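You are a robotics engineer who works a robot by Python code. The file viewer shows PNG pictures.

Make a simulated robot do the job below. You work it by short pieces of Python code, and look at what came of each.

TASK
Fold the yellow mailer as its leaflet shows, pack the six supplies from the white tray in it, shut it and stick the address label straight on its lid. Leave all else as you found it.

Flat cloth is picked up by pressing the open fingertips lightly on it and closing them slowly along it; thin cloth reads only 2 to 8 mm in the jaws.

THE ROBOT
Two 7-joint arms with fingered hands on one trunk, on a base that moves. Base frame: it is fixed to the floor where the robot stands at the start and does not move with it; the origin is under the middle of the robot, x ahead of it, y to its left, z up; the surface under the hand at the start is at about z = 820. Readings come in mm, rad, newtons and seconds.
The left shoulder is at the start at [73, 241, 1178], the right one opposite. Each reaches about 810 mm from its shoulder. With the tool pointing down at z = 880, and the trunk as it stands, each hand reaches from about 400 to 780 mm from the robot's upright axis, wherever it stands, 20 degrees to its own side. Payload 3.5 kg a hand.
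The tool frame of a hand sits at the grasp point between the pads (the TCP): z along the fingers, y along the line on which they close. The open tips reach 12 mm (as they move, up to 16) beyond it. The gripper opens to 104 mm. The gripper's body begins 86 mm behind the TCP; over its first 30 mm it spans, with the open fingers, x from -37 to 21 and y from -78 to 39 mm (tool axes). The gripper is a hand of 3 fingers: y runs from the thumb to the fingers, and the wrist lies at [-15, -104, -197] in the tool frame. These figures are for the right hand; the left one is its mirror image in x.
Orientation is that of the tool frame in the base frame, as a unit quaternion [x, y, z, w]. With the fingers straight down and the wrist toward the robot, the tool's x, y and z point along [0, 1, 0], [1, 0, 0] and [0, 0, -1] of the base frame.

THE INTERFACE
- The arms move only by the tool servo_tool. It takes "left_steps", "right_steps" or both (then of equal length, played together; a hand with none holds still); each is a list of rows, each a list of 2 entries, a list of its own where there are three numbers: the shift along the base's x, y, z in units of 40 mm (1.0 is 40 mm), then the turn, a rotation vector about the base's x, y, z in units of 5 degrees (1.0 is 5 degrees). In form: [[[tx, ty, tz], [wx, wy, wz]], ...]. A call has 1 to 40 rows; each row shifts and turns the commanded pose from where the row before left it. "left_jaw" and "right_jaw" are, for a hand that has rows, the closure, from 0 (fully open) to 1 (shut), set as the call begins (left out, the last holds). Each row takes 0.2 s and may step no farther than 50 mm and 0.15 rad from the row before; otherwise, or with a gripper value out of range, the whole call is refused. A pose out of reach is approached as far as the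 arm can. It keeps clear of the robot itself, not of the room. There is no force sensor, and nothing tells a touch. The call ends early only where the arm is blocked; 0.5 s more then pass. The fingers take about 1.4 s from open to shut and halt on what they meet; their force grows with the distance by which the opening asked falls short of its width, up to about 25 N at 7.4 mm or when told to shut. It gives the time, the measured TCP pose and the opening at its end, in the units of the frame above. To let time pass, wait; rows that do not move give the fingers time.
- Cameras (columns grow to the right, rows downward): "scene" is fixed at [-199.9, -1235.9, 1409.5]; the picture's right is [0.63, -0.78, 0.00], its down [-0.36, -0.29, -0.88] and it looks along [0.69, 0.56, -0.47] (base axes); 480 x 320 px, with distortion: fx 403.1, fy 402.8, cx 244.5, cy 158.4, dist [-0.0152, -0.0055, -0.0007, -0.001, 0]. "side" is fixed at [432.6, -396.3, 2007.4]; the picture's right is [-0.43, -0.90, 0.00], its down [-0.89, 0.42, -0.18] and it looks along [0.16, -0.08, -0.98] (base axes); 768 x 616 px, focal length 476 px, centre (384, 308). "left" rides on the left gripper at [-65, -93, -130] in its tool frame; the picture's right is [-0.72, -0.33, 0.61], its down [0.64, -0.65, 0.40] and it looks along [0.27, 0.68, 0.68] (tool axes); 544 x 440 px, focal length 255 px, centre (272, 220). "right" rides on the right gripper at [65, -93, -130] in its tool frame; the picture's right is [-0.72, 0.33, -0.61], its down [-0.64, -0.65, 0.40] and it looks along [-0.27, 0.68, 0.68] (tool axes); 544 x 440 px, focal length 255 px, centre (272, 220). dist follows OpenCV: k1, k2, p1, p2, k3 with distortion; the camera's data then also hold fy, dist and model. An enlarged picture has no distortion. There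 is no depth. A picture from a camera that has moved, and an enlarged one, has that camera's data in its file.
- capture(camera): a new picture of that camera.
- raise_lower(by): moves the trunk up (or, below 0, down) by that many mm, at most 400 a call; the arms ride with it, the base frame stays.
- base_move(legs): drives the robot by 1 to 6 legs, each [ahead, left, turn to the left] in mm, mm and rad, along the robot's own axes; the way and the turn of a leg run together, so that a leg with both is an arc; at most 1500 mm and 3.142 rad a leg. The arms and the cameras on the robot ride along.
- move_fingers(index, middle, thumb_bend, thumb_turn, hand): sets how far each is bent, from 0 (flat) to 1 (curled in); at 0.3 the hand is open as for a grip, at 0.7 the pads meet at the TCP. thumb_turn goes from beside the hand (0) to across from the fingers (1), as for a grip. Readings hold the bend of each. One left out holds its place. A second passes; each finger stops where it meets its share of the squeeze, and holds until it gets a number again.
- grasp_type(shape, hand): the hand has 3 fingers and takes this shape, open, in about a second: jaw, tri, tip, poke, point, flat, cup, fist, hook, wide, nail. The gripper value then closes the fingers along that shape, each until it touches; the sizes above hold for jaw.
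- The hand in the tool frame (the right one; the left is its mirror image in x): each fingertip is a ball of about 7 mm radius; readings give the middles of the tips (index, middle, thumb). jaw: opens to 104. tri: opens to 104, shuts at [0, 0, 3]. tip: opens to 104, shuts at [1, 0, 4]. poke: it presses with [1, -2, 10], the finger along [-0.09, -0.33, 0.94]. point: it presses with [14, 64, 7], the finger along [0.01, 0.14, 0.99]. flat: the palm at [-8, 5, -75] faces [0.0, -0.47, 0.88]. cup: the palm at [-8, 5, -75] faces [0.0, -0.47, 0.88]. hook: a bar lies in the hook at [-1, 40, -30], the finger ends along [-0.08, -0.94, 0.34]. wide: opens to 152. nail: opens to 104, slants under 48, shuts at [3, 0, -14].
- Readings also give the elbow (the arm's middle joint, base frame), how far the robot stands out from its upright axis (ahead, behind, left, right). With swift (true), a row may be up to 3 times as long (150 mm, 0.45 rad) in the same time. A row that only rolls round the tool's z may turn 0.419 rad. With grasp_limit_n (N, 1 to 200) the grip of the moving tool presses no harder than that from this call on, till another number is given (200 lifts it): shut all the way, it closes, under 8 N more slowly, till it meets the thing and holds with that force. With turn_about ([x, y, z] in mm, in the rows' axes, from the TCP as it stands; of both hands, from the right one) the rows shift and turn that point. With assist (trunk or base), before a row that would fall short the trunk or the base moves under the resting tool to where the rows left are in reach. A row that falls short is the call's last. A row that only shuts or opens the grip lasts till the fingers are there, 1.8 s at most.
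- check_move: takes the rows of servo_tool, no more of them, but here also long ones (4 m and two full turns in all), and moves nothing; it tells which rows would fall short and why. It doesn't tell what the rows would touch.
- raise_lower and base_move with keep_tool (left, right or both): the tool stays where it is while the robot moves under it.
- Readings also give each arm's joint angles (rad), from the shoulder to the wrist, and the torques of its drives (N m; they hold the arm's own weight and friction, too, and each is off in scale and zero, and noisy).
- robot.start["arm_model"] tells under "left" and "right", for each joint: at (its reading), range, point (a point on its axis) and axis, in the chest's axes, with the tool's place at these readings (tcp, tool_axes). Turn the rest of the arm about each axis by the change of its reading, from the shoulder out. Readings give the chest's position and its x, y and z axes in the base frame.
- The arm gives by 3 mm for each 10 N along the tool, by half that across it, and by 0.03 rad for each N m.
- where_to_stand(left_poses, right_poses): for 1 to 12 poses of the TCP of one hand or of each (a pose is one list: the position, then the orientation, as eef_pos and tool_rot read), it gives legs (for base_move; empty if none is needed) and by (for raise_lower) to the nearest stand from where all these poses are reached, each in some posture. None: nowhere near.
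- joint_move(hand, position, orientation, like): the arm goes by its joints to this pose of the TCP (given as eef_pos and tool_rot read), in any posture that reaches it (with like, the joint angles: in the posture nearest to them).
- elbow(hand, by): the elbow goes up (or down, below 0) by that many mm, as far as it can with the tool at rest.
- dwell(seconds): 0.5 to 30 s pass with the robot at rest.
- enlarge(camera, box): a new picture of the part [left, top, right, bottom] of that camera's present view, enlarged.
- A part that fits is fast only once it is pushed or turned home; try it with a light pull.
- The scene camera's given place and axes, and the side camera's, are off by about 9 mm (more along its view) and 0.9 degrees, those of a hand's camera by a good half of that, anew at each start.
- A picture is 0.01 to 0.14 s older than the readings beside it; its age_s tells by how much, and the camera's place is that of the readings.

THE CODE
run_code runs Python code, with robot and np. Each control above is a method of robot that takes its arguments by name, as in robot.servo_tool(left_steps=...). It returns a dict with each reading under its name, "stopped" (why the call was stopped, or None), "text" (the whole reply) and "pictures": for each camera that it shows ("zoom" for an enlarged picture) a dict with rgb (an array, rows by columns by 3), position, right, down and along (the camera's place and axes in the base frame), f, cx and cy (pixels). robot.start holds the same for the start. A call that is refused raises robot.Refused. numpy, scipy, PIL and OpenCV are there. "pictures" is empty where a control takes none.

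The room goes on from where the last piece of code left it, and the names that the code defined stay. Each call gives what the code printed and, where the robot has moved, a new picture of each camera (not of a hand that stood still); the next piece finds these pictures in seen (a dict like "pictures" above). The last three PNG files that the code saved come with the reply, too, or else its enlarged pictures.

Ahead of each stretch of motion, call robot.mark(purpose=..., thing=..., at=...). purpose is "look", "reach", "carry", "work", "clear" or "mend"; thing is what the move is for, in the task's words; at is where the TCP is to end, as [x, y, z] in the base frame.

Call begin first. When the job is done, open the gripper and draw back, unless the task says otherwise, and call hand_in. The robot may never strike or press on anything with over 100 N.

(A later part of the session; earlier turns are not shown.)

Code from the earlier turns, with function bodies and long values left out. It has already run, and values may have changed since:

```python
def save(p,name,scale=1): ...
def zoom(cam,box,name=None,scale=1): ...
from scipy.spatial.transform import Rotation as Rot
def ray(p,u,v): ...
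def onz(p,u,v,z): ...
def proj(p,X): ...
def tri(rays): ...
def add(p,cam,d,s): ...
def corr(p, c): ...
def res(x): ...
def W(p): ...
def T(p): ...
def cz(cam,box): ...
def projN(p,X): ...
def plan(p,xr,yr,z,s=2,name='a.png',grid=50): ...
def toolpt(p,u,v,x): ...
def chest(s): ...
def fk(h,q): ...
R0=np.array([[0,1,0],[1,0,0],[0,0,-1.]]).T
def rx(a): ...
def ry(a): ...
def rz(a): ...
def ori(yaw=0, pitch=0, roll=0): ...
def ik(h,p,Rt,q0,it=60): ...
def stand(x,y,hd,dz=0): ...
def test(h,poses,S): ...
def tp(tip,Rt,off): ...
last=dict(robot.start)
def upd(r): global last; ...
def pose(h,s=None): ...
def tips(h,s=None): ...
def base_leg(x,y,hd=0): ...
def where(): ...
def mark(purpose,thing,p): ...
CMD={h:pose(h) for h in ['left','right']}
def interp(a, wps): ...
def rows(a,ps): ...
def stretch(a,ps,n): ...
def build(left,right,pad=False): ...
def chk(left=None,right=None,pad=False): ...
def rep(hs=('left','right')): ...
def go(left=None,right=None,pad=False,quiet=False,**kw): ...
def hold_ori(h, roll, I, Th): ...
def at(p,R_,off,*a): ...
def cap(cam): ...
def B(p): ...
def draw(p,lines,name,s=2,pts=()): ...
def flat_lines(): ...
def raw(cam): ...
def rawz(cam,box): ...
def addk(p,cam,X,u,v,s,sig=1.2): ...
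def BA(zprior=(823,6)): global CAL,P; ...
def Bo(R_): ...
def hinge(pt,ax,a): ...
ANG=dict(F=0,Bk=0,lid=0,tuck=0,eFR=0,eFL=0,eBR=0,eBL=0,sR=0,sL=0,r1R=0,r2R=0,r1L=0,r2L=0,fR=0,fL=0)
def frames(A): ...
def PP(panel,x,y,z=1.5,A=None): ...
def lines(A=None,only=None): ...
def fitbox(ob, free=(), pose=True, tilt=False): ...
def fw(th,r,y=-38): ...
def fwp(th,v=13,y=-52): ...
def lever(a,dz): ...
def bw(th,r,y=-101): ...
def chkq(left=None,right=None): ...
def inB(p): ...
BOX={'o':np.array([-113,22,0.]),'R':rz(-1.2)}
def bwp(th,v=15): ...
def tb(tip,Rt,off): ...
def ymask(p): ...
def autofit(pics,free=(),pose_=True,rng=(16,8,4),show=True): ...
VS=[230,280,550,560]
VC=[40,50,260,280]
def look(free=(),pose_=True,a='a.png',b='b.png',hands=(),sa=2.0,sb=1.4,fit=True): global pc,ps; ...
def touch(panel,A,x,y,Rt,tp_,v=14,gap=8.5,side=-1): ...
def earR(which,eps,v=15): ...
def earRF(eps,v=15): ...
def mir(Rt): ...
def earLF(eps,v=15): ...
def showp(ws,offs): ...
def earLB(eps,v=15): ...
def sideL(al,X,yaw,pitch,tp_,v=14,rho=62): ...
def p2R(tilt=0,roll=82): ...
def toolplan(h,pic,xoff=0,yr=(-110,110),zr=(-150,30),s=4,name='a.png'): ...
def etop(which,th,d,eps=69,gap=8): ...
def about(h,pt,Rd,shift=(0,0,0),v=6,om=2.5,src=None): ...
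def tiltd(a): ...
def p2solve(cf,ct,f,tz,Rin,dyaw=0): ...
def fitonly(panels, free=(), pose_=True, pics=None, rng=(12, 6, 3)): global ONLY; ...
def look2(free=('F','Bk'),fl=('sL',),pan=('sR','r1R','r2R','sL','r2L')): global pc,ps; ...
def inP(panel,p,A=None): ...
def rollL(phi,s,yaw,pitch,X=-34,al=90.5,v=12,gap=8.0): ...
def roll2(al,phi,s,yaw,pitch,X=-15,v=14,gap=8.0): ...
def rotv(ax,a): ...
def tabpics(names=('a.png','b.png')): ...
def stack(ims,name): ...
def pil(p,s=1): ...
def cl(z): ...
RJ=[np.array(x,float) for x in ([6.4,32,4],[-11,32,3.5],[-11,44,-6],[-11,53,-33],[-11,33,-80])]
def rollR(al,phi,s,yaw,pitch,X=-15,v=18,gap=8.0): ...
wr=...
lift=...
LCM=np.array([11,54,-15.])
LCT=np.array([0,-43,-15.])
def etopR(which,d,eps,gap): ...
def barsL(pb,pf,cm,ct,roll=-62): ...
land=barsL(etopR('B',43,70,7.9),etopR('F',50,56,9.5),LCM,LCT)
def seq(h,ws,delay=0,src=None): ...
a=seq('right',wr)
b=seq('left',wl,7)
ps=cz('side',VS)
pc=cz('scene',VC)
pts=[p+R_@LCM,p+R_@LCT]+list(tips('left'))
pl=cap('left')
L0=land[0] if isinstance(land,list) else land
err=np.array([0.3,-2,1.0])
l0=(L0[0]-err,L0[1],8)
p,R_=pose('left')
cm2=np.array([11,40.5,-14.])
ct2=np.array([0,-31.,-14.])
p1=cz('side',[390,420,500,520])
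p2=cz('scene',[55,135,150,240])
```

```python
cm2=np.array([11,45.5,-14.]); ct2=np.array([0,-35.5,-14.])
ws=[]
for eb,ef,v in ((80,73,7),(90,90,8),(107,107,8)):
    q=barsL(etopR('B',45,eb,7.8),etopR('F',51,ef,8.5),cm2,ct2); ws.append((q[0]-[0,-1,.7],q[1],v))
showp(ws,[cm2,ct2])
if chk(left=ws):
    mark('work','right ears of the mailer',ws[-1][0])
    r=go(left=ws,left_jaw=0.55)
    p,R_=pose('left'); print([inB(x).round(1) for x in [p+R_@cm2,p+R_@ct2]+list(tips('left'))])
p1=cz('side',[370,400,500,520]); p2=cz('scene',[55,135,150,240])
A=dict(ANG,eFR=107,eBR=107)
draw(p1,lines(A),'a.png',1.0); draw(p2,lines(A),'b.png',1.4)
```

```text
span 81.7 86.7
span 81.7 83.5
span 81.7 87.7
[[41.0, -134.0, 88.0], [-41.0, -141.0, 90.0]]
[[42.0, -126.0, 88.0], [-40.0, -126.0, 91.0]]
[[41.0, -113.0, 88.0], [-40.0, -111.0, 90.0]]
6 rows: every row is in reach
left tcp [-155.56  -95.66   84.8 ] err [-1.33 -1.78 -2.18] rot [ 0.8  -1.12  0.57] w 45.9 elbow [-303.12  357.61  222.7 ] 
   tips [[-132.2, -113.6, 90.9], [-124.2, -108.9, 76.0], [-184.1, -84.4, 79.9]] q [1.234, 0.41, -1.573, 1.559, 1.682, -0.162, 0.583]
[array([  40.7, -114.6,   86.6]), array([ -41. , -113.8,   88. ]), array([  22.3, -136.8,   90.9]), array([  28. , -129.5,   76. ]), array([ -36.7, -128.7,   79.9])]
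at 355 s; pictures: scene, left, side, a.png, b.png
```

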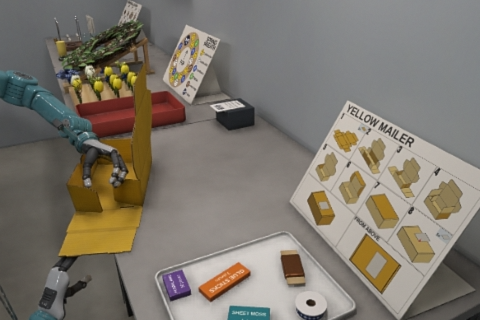

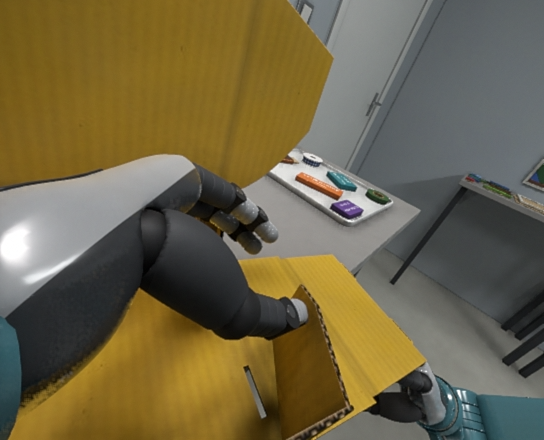

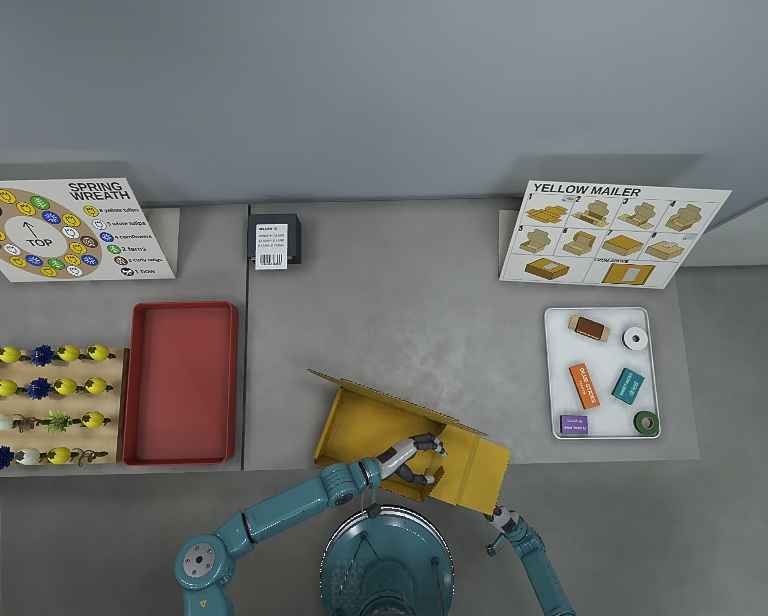

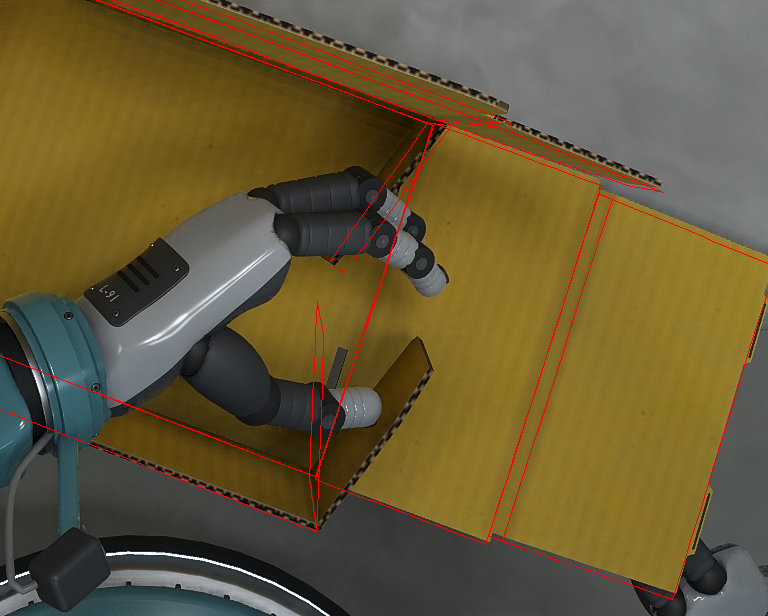

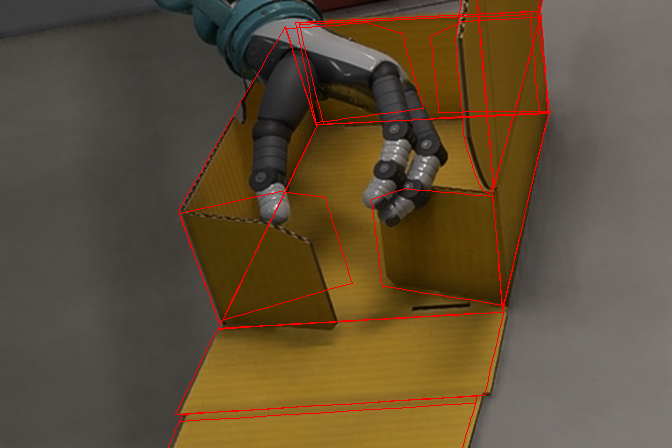

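```python
print(np.asarray(p1['rgb']).shape,np.asarray(p2['rgb']).shape)
for nm,uv,z in (('corner',(318,528),83),('d56',(405,408),82),('chamf',(432,372),72),('bot',(415,337),8)):
    try: print(nm,inB(T(onz(p1,uv,z))) )
    except Exception as e: print(nm,e)
pl=cap('left')
for e in (72,):
    A=dict(ANG,eFR=e,eBR=104,F=85.5)
    draw(p1,lines(A,('eFR','eBR','F','sR')),'a.png',1.0); draw(p2,lines(A,('eFR','eBR','F','sR')),'b.png',1.4); draw(pl,lines(A,('eFR','F','sR')),'c.png',1.6)
print(last['left_fingertips'])
```

```text
(616, 768, 3) (320, 480, 3)
corner onz() missing 1 required positional argument: 'z'
d56 onz() missing 1 required positional argument: 'z'
chamf onz() missing 1 required positional argument: 'z'
bot onz() missing 1 required positional argument: 'z'
[[-5.7, 29.3, 3.7], [11.5, 32.9, 4.4], [0.5, -30.9, 2.9]]
at 355 s; pictures: a.png, b.png, c.png
```

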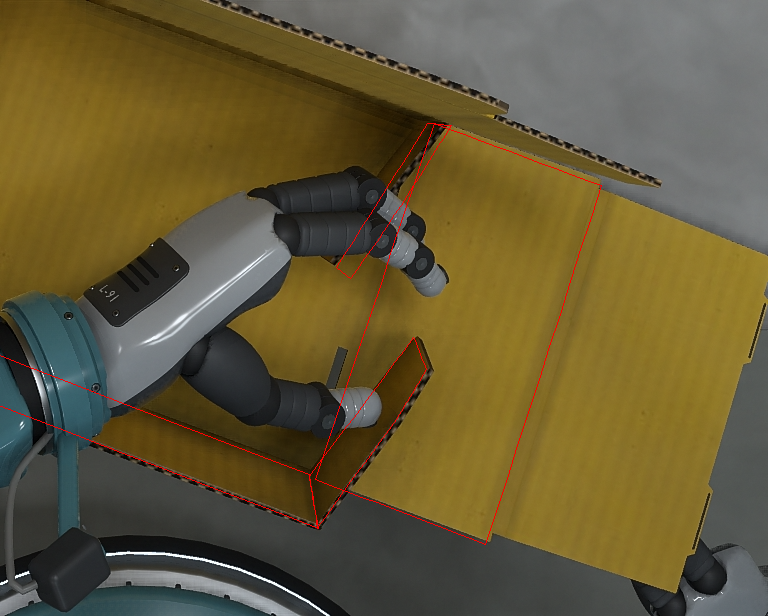

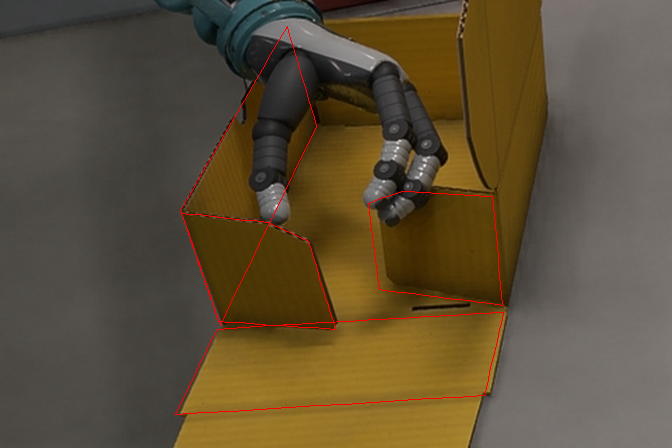

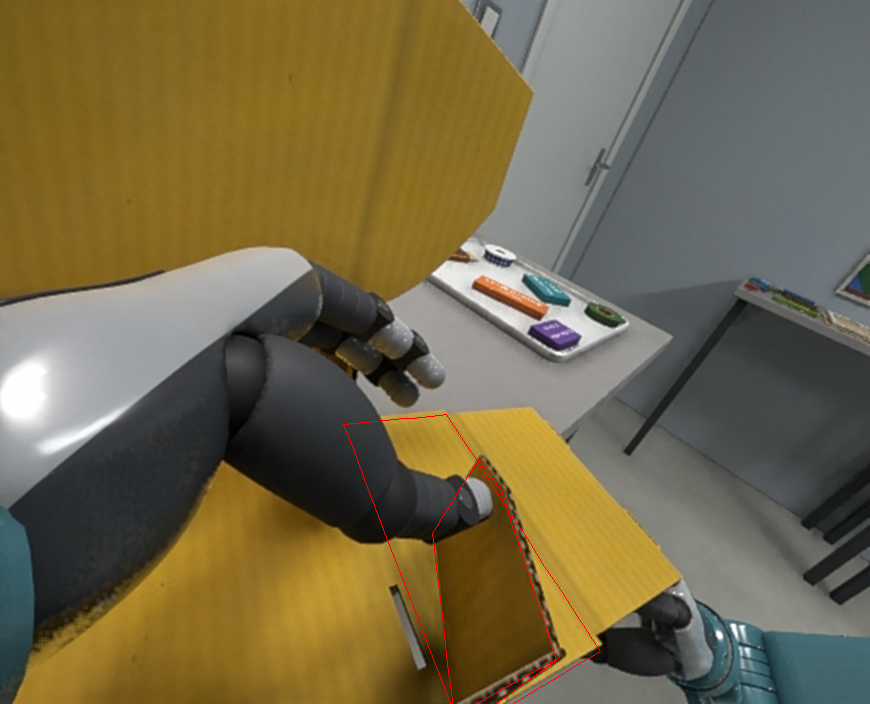

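```python
ANG['F']=85.5
cm3=np.array([11.5,40.5,4]); ct3=np.array([0.3,-42,3])
e_=np.array([-0.8,-1.8,-1.0])
S=[((36,-131,75),(-45,-128,94),-52,9),((37,-136,74),(-43,-153,94),-40,9),((38,-138,72),(-42,-165,72),-35,9),((41,-128,71),(-42,-140,70),-35,8),((41,-117,70),(-42,-117,69),-35,8)]
ws=[]
for pb,pf,ro,v in S:
    q=barsL(B(pb),B(pf),cm3,ct3,ro); ws.append((q[0]-e_,q[1],v,6))
showp(ws,[cm3,ct3,np.array([-6,40,4]),np.array([11,60,-33]),np.array([11,39,-86]),np.array([-65,-93,-130])])
if chk(left=ws):
    mark('mend','right front ear of the mailer',ws[-1][0])
    r=go(left=ws,left_jaw=0.36)
    print([inB(x).round(1) for x in list(tips('left'))])
p1=cz('side',[370,400,500,520]); p2=cz('scene',[55,135,150,240])
A=dict(ANG,eFR=115,eBR=115)
draw(p1,lines(A),'a.png',1.0); draw(p2,lines(A),'b.png',1.4)
```

```text
span 83.3 83.3
span 83.3 84.2
span 83.3 84.4
span 83.3 83.9
span 83.3 83.0
[[36.0, -129.0, 76.0], [-45.0, -126.0, 95.0], [36.0, -139.0, 90.0], [61.0, -102.0, 96.0], [49.0, -58.0, 130.0], [-73.0, -54.0, 231.0]]
[[37.0, -134.0, 75.0], [-42.0, -151.0, 95.0], [39.0, -147.0, 86.0], [57.0, -108.0, 101.0], [39.0, -76.0, 144.0], [-76.0, -120.0, 245.0]]
[[38.0, -136.0, 73.0], [-41.0, -163.0, 73.0], [39.0, -151.0, 83.0], [50.0, -113.0, 105.0], [19.0, -89.0, 148.0], [-107.0, -157.0, 215.0]]
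[[41.0, -126.0, 72.0], [-42.0, -138.0, 71.0], [40.0, -141.0, 82.0], [56.0, -105.0, 105.0], [30.0, -76.0, 146.0], [-108.0, -119.0, 212.0]]
[[41.0, -115.0, 71.0], [-42.0, -115.0, 70.0], [38.0, -129.0, 81.0], [60.0, -96.0, 103.0], [38.0, -64.0, 145.0], [-105.0, -87.0, 211.0]]
15 rows: every row is in reach
left tcp [-146.21  -92.05   74.4 ] err [ 0.33 -4.42 -2.38] rot [ 0.25 -1.15  0.33] w 66.3 elbow [-269.83  325.87  316.3 ] 
   tips [[-113.8, -116.4, 79.1], [-106.6, -105.1, 69.3], [-182.3, -75.2, 67.3]] q [1.607, 0.304, -1.902, 1.686, 0.653, -0.429, 1.691]
[array([  40.4, -132.6,   79.1]), array([  42.9, -119.5,   69.3]), array([ -38.4, -119.5,   67.3])]
at 359 s; pictures: scene, left, side, a.png, b.png
```

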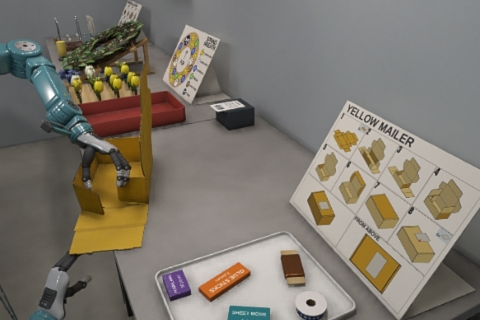

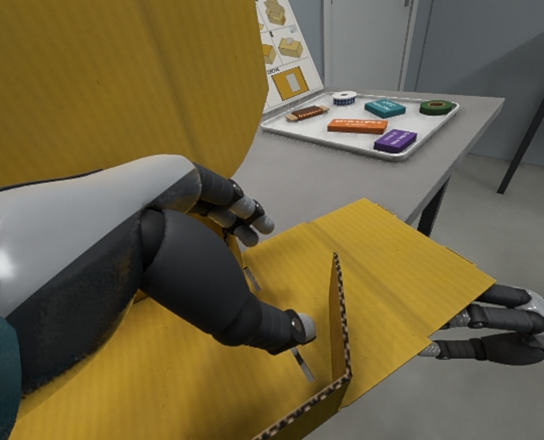

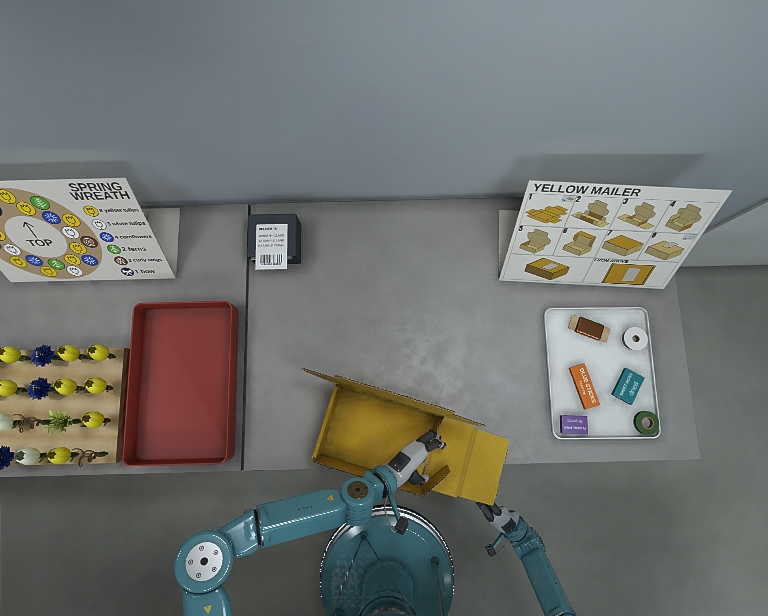

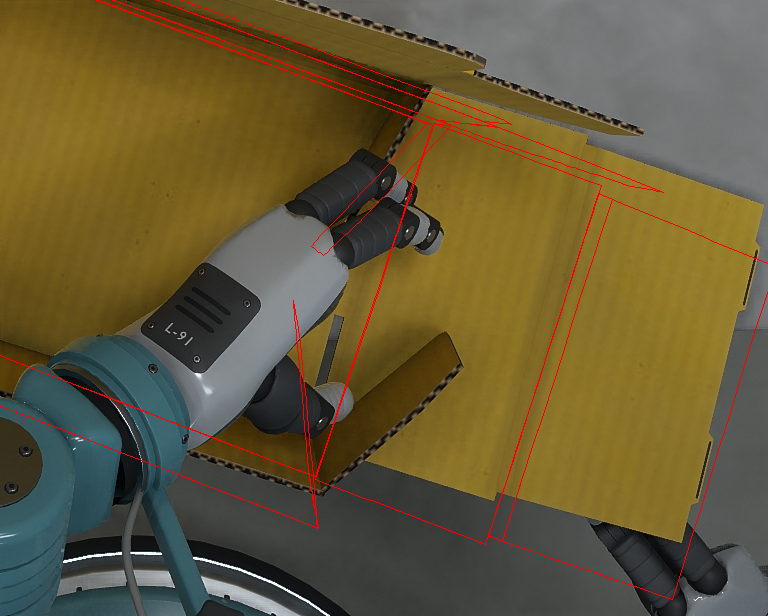

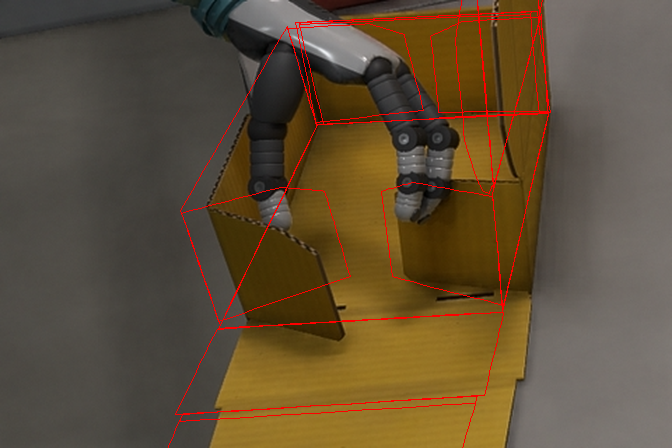

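```python
ps=cz('side',VS);pc=cz('scene',VC)
BOX['o']=np.array([-92.,25,0]); BOX['R']=rz(-18.3); ANG['eFR']=55; ANG['eBR']=97
fitonly(('sR','r1R','r2R','F','fL','fR','sL','lid','tuck'),('F','Bk'))
print(BOX['o'],np.degrees(np.arctan2(BOX['R'][1,0],BOX['R'][0,0])),ANG)
print([inB(x).round(1) for x in list(tips('left'))],[inB(x).round(1) for x in list(tips('right'))])
p1=cz('side',[370,400,500,520]); p2=cz('scene',[55,135,150,240])
draw(ps,lines(),'a.png',1.2); draw(p1,lines(),'b.png',1.0); draw(p2,lines(),'c.png',1.4)
```

```text
auto {'x': -92.3, 'y': 28.1, 'yaw': -18.4, 'F': 84.7, 'Bk': 87.0} n 302 med 1.18
[-92.29  28.11   0.  ] -18.412079001369978 {'F': 84.7056751327, 'Bk': 87.01545717062831, 'lid': 0, 'tuck': 0, 'eFR': 55, 'eFL': 90, 'eBR': 97, 'eBL': 90, 'sR': 0, 'sL': 90, 'r1R': 0, 'r2R': 0, 'r1L': 80, 'r2L': 100, 'fR': 0, 'fL': 0}
[array([  25.2, -143.9,   79.1]), array([  28.5, -130.9,   69.3]), array([ -52.7, -126.5,   67.3])] [array([ -60.5, -246.8,  -37.2]), array([ -46.4, -255.5,  -35.2]), array([ -63.6, -264.1, -106.3])]
at 359 s; pictures: a.png, b.png, c.png
```

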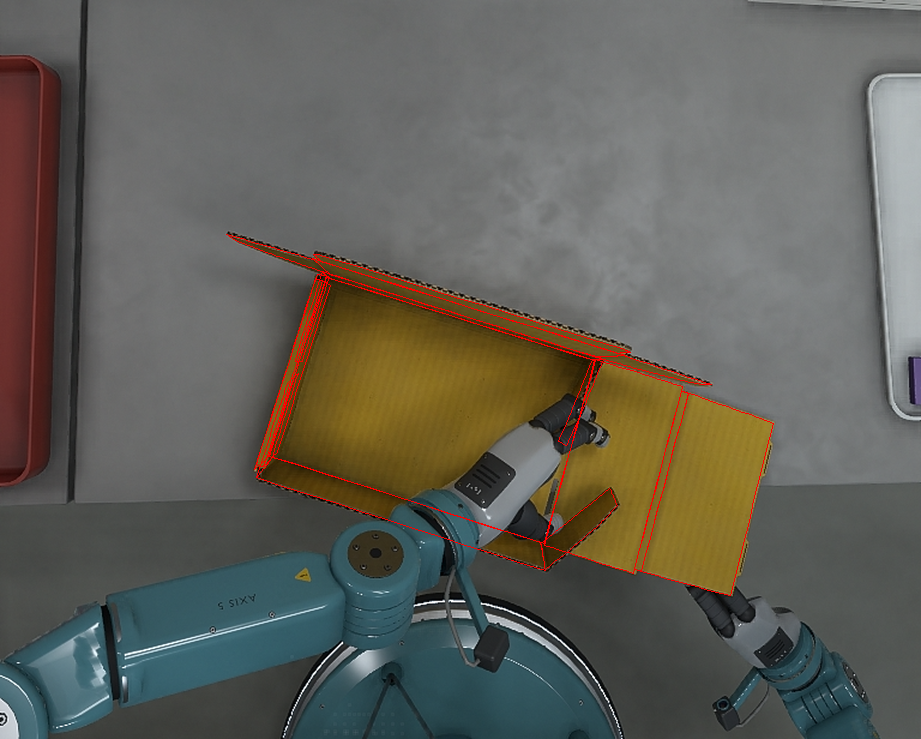

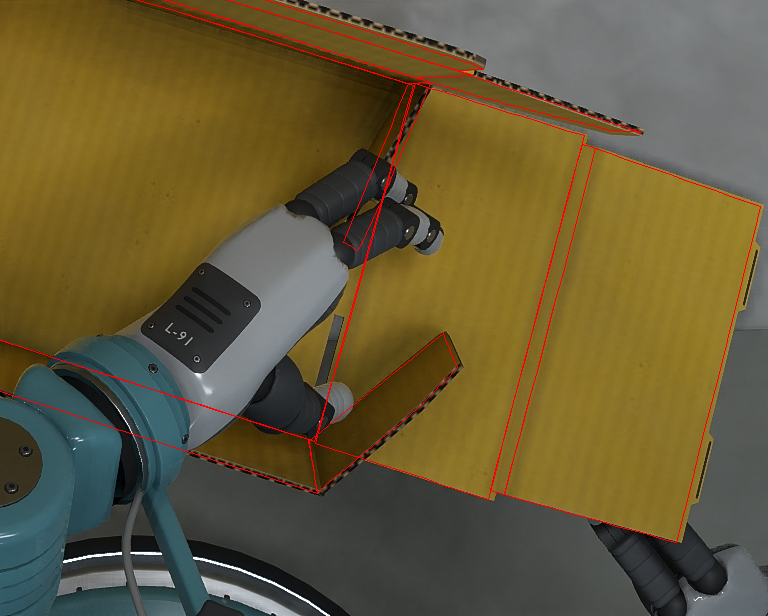

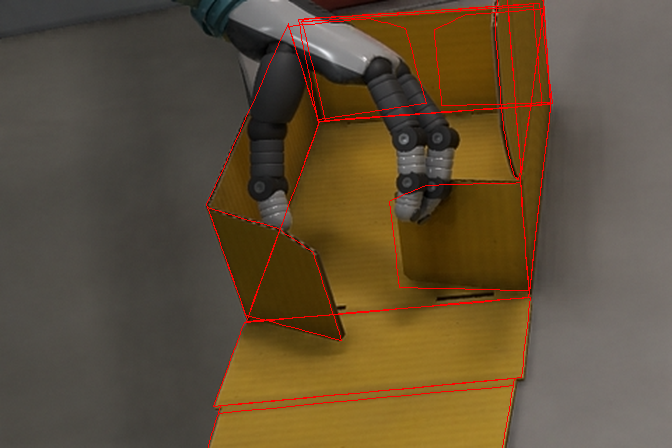

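```python
cm4=np.array([11.5,57,-24.]); ct4=np.array([0,-46.5,-24.])
def hookL(db,eb,df,ef,dz,cm=cm4,ct=ct4,roll=-52):
    n=BOX['R']@np.array([0,-.62,.79])
    return barsL(etopR('B',db,eb,dz)+8*n,etopR('F',df,ef,dz)+9.5*n,cm,ct,roll)
e_=np.array([0.2,-3.2,-1.0])
p,R_=CMD['left']
q=hookL(45,72,43,55,27)
ws=[(p+[0,0,34],R_,12),(q[0]-e_,q[1],14,6)]
showp(ws,[cm4,ct4,cm3,ct3,np.array([11,39,-86]),np.array([0,-44,-50])])
if chk(left=ws):
    mark('mend','right ears of the mailer',ws[-1][0])
    r=go(left=ws)
    print([inB(x).round(1) for x in list(tips('left'))])
ps=cz('side',VS);pc=cz('scene',VC)
ANG['eBR']=72
fitonly(('sR','r1R','r2R','F','fL','fR','sL','lid','tuck'),('F','Bk'))
p,R_=pose('left'); pts=[p+R_@cm4,p+R_@ct4]+list(tips('left')); print([inB(x).round(1) for x in pts])
p1=cz('side',[370,400,500,520]); p2=cz('scene',[55,135,150,240])
draw(p1,lines(),'a.png',1.0,pts); draw(p2,lines(),'b.png',1.4,pts)
```

```text
span 104.1 102.0
[[43.0, -113.0, 130.0], [-60.0, -106.0, 126.0], [27.0, -126.0, 105.0], [-56.0, -122.0, 104.0], [26.0, -75.0, 179.0], [-58.0, -91.0, 147.0]]
[[45.0, -143.0, 115.0], [-58.0, -155.0, 117.0], [31.0, -165.0, 97.0], [-52.0, -175.0, 101.0], [22.0, -95.0, 153.0], [-58.0, -134.0, 134.0]]
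7 rows: every row is in reach
left tcp [-157.6  -134.74  104.6 ] err [-1.61 -3.51 -0.86] rot [ 0.82 -0.83  0.53] w 66.4 elbow [-279.86  325.69  251.2 ] 
   tips [[-120.8, -151.5, 109.7], [-117.1, -142.3, 96.4], [-196.8, -126.3, 99.6]] q [1.353, 0.297, -1.634, 1.724, 0.419, -0.543, 1.953]
[array([  29.7, -179.5,  109.7]), array([  30.3, -169.5,   96.4]), array([ -50.4, -179.5,   99.6])]
auto {'x': -91.6, 'y': 29.5, 'yaw': -18.3, 'F': 84.8, 'Bk': 87.0} n 290 med 1.27
[array([  43.8, -147.9,  115.3]), array([ -59.6, -160.6,  116.3]), array([  29.1, -181. ,  109.7]), array([  29.7, -171. ,   96.4]), array([ -51. , -180.9,   99.6])]
at 361 s; pictures: scene, left, side, a.png, b.png
```

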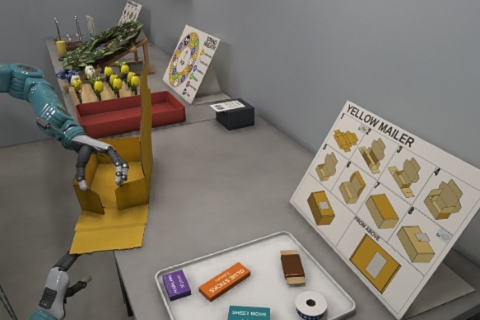

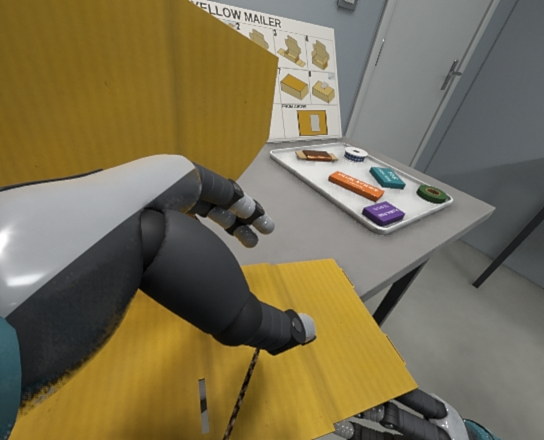

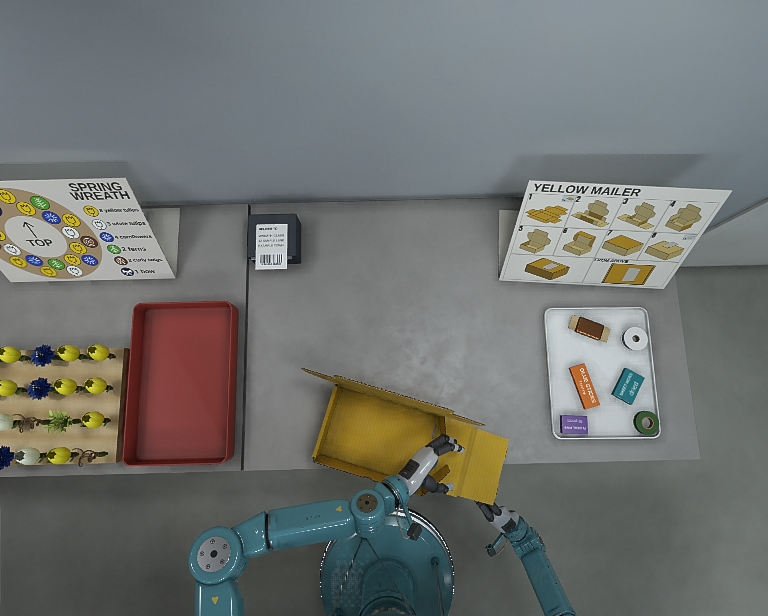

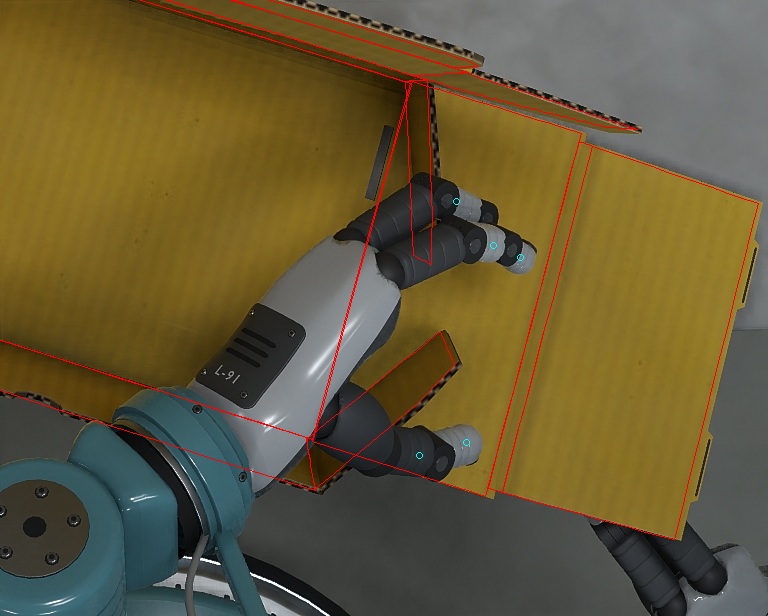

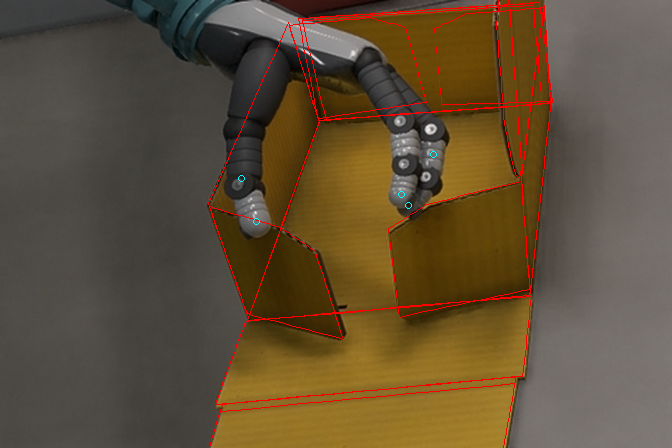

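```python
ANG['eBR']=70
e_=np.array([-1,-3,-0.8])
q=hookL(45,72,43,58,-0.5); w1=[(q[0]-e_,q[1],9)]
mark('work','right ears of the mailer',w1[-1][0])
r=go(left=w1)
cm5=np.array([11.5,53,-23.]); ct5=np.array([0,-42.5,-23.])
ws=[]
for eb,ef,dz in ((81,74,-2),(92,91,-3),(108,108,-3)):
    q=hookL(45,eb,43,ef,dz,cm5,ct5); ws.append((q[0]-e_,q[1],7))
showp(ws,[cm5,ct5])
r=go(left=ws,left_jaw=0.45)
p,R_=pose('left'); pts=[p+R_@cm5,p+R_@ct5]+list(tips('left')); print([inB(x).round(1) for x in pts])
p1=cz('side',[370,400,500,520]); p2=cz('scene',[55,135,150,240])
A=dict(ANG,eFR=108,eBR=108)
draw(p1,lines(A),'a.png',1.0,pts); draw(p2,lines(A),'b.png',1.4,pts)
```

```text
span 104.1 100.5
left tcp [-154.17 -131.19   77.2 ] err [-1.04 -1.8  -0.62] rot [ 0.81 -0.95  0.84] w 66.7 elbow [-285.19  322.92  239.5 ] 
   tips [[-117.5, -148.3, 82.4], [-113.7, -139.1, 69.1], [-193.3, -122.4, 72.2]] q [1.311, 0.293, -1.66, 1.665, 0.365, -0.475, 1.962]
span 96.2 93.7
span 96.2 91.3
span 96.2 95.6
[[45.0, -136.0, 86.0], [-51.0, -142.0, 89.0]]
[[46.0, -127.0, 85.0], [-51.0, -129.0, 88.0]]
[[46.0, -115.0, 85.0], [-51.0, -116.0, 88.0]]
left tcp [-144.32 -100.75   73.8 ] err [-1.85 -2.71 -2.42] rot [ 1.01 -0.82  0.69] w 51.7 elbow [-279.93  338.85  264.4 ] 
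   tips [[-115.5, -119.9, 78.8], [-109.9, -109.3, 66.4], [-176.0, -91.8, 70.0]] q [1.429, 0.358, -1.787, 1.623, 0.515, -0.262, 1.883]
[array([  44.4, -117.6,   83.4]), array([ -51.8, -120.4,   85.2]), array([  24.1, -149.3,   78.8]), array([  26.2, -137.5,   66.4]), array([ -42.1, -141.7,   70. ])]
at 363 s; pictures: scene, left, side, a.png, b.png
```

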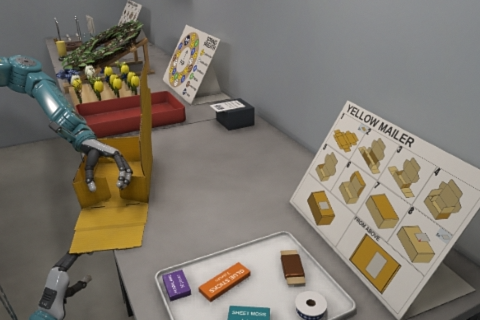

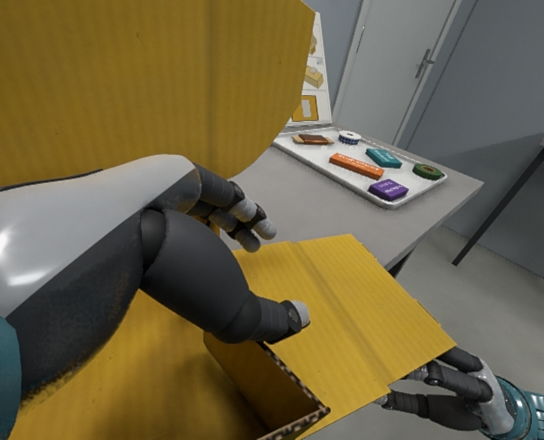

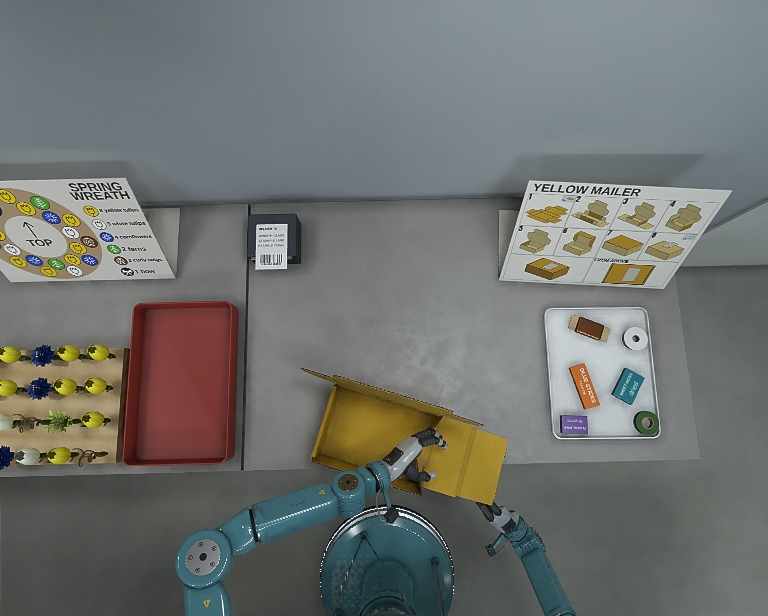

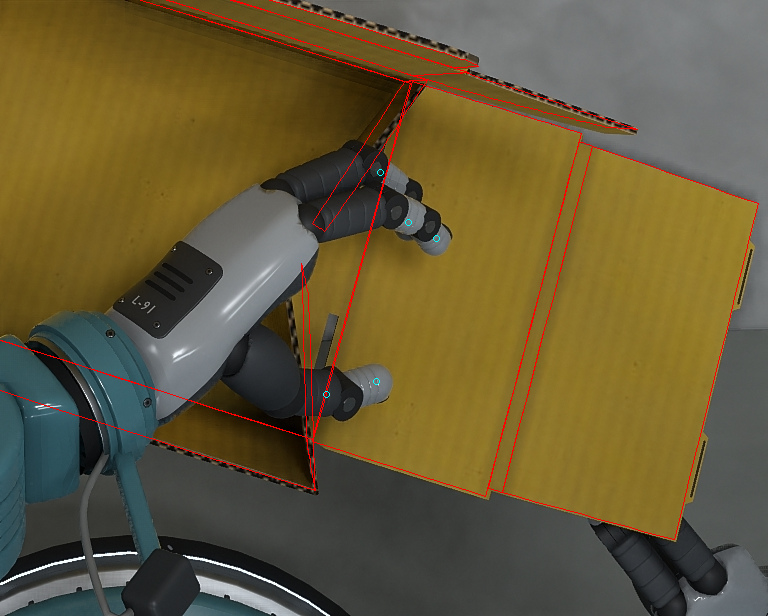

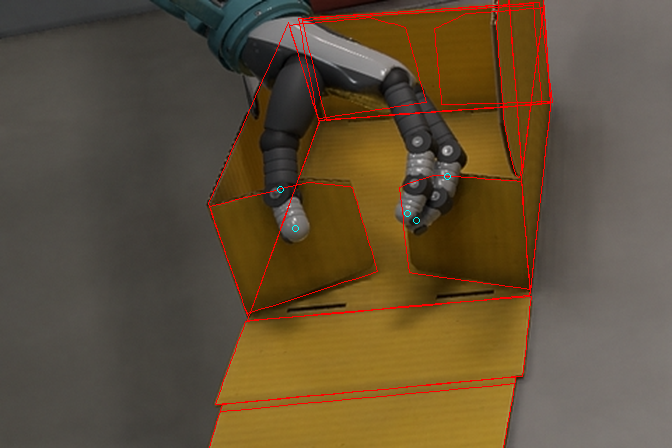

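```python
Ro=rz(-21.5)
for w in lift:
    Rb=Ro.T@w[1]@R0.T; e=Rot.from_matrix(Rb).as_euler('ZXY',degrees=True); print(e.round(1))
print(RJ)
RJ=[np.array([5.9,34.6,4.1]),np.array([-10.7,36.3,3.8]),np.array([-11,47.5,-6.5]),np.array([-11,55.5,-33.5]),np.array([-11,33,-80.])]; RThJ=np.array([0.4,-36.5,2.9])
rep()
```

```text
[ 62.   0. -78.]
[ 66.  -0. -70.]
[ 74.   0. -57.]
[ 82.   0. -43.]
[ 88.   0. -27.]
[array([ 6.4, 32. ,  4. ]), array([-11. ,  32. ,   3.5]), array([-11.,  44.,  -6.]), array([-11.,  53., -33.]), array([-11.,  33., -80.])]
left tcp [-144.32 -100.75   73.8 ] err [-1.85 -2.71 -2.42] rot [ 1.01 -0.82  0.69] w 51.7 elbow [-279.93  338.85  264.4 ] 
   tips [[-115.5, -119.9, 78.8], [-109.9, -109.3, 66.4], [-176.0, -91.8, 70.0]] q [1.429, 0.358, -1.787, 1.623, 0.515, -0.262, 1.883]
right tcp [-232.41 -199.14  -70.  ] err [ 2.52 -0.04  4.2 ] rot [-0.81 -0.31 -0.91] w 55.8 elbow [-555.15 -364.82   95.2 ] 
   tips [[-227.7, -187.0, -37.2], [-217.1, -199.7, -35.2], [-236.1, -202.4, -106.3]] q [0.059, 0.567, -0.602, 1.044, 0.187, 1.344, 0.302]
at 363 s; pictures: none, as the robot has not moved
```

```python
eR=np.array([2.3,0,3.5])
lift=[]
for al,s,yw,pt,X in ((0,27,60,78,-48),(22,32,65,70,-40),(45,38,74,57,-30),(69,42,82,41,-20)):
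    q=rollR(al,0,s,yw,pt,X,16); lift.append((q[0]-eR,q[1],16))
showp(lift,RJ+[RThJ]); print([ (w[0]+w[1]@RThJ).round(0) for w in lift])
if chk(right=lift):
    mark('work','right side wall of the mailer',lift[-1][0])
    r=go(right=lift); rep(['left'])
ps=cz('side',VS);pc=cz('scene',VC)
A=dict(ANG,eFR=108,eBR=108,sR=69)
draw(ps,lines(A),'a.png',1.2); draw(pc,lines(A),'b.png',1.6)
```

```text
[[-57.0, -244.0, -38.0], [-43.0, -252.0, -37.0], [-47.0, -259.0, -23.0], [-59.0, -280.0, -10.0], [-84.0, -324.0, -22.0], [-61.0, -260.0, -108.0]]
[[-50.0, -250.0, 18.0], [-35.0, -257.0, 20.0], [-37.0, -263.0, 34.0], [-46.0, -283.0, 51.0], [-68.0, -330.0, 45.0], [-56.0, -276.0, -48.0]]
[[-40.0, -233.0, 74.0], [-24.0, -237.0, 76.0], [-25.0, -239.0, 91.0], [-30.0, -257.0, 112.0], [-44.0, -306.0, 119.0], [-46.0, -272.0, 15.0]]
[[-30.0, -191.0, 115.0], [-14.0, -193.0, 116.0], [-13.0, -191.0, 131.0], [-15.0, -203.0, 157.0], [-22.0, -250.0, 177.0], [-33.0, -246.0, 69.0]]
[array([-231., -199., -108.]), array([-231., -215.,  -48.]), array([-221., -215.,   15.]), array([-200., -194.,   69.])]
13 rows: every row is in reach
right tcp [-187.32 -171.73   98.1 ] err [ 0.74 -0.6   2.85] rot [-0.56 -0.83  0.06] w 58.0 elbow [-489.53 -502.94  275.6 ] 
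   tips [[-180.2, -143.1, 117.5], [-164.8, -149.4, 119.2], [-198.6, -194.8, 72.0]] q [0.656, 1.3, -0.981, 1.972, -0.258, 0.445, 1.281]
left tcp [-144.08 -100.09   73.7 ] err [-1.6  -2.04 -2.52] rot [ 0.9  -0.72  0.71] w 55.7 elbow [-278.58  344.08  267.7 ] 
   tips [[-114.2, -119.6, 78.4], [-108.2, -109.6, 65.7], [-178.9, -89.6, 69.7]] q [1.429, 0.36, -1.787, 1.623, 0.515, -0.26, 1.885]
at 367 s; pictures: scene, right, left, side, a.png, b.png
```

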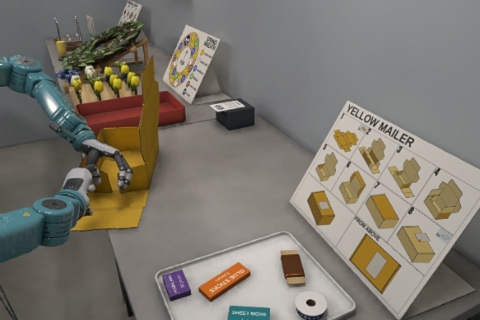

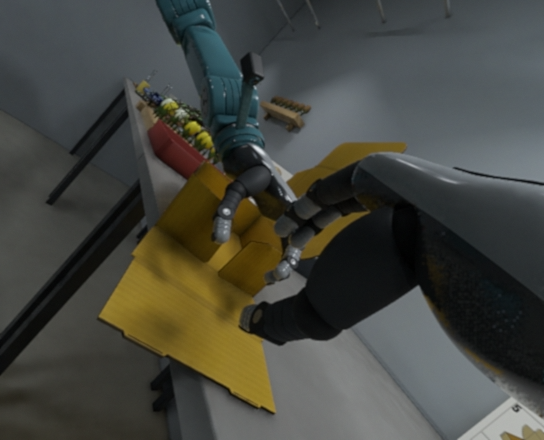

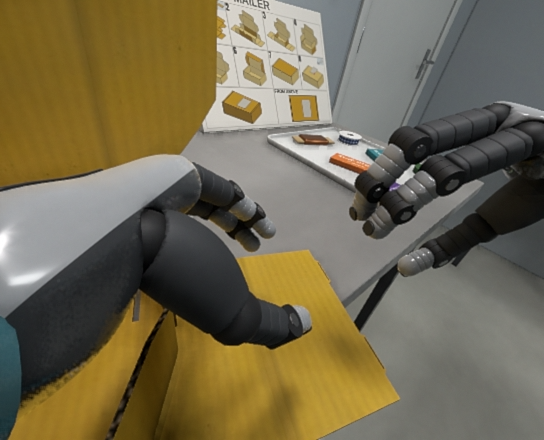

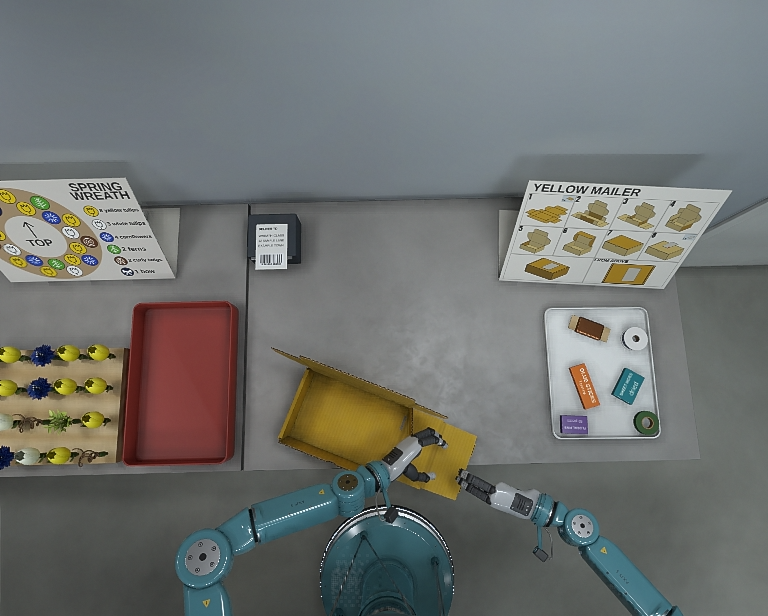

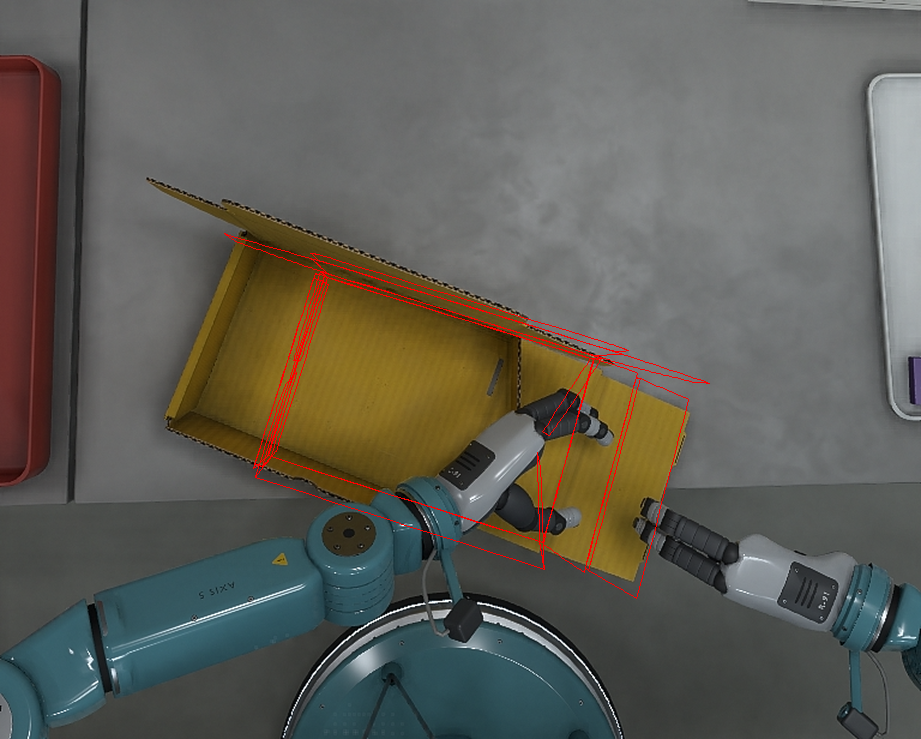

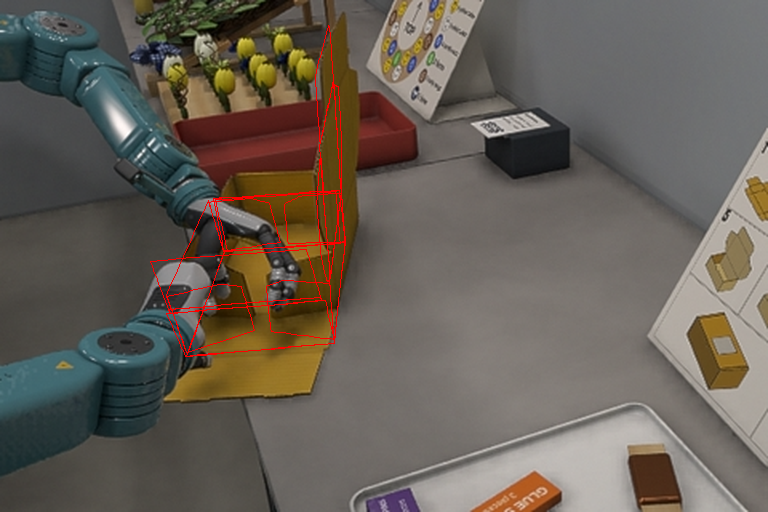

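```python
BOX['o']=np.array([-60.,85,0]); BOX['R']=rz(-23); ANG['eFR']=60; ANG['eBR']=70; ANG['sR']=3
fitonly(('F','fL','fR','sL','lid','tuck'),('F','Bk'),rng=(20,10,5,3))
fitonly(('sR','r1R','r2R'),('sR','r2R'),False)
print(BOX['o'],np.degrees(np.arctan2(BOX['R'][1,0],BOX['R'][0,0])),ANG)
print([inB(x).round(1) for x in list(tips('left'))],[inB(x).round(1) for x in list(tips('right'))])
p1=cz('side',[265,335,495,515]); p2=cz('scene',[55,105,175,245]); pr=cap('right')
draw(p1,lines(),'a.png',1.4); draw(p2,lines(),'b.png',1.6); draw(pr,lines(),'c.png',1.8)
```

```text
auto {'x': -60.0, 'y': 104.4, 'yaw': -22.8, 'F': 85.6, 'Bk': 86.8} n 200 med 1.06
auto {'sR': -10.9, 'r2R': 19.9} n 68 med 1.83
[-59.96 104.41   0.  ] -22.78275906143362 {'F': 85.61945207498147, 'Bk': 86.80826533605519, 'lid': 0, 'tuck': 0, 'eFR': 60, 'eFL': 90, 'eBR': 70, 'eBL': 90, 'sR': -10.88892501874452, 'sL': 90, 'r1R': 0, 'r2R': 19.874322441672593, 'r1L': 80, 'r2L': 100, 'fR': 0, 'fL': 0}
[array([  36.7, -227.5,   78.4]), array([  38.4, -216. ,   65.7]), array([ -34.6, -224.9,   69.7])] [array([ -15. , -274.8,  117.5]), array([   1.6, -274.7,  119.2]), array([ -12. , -329.6,   72. ])]
at 367 s; pictures: a.png, b.png, c.png
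```

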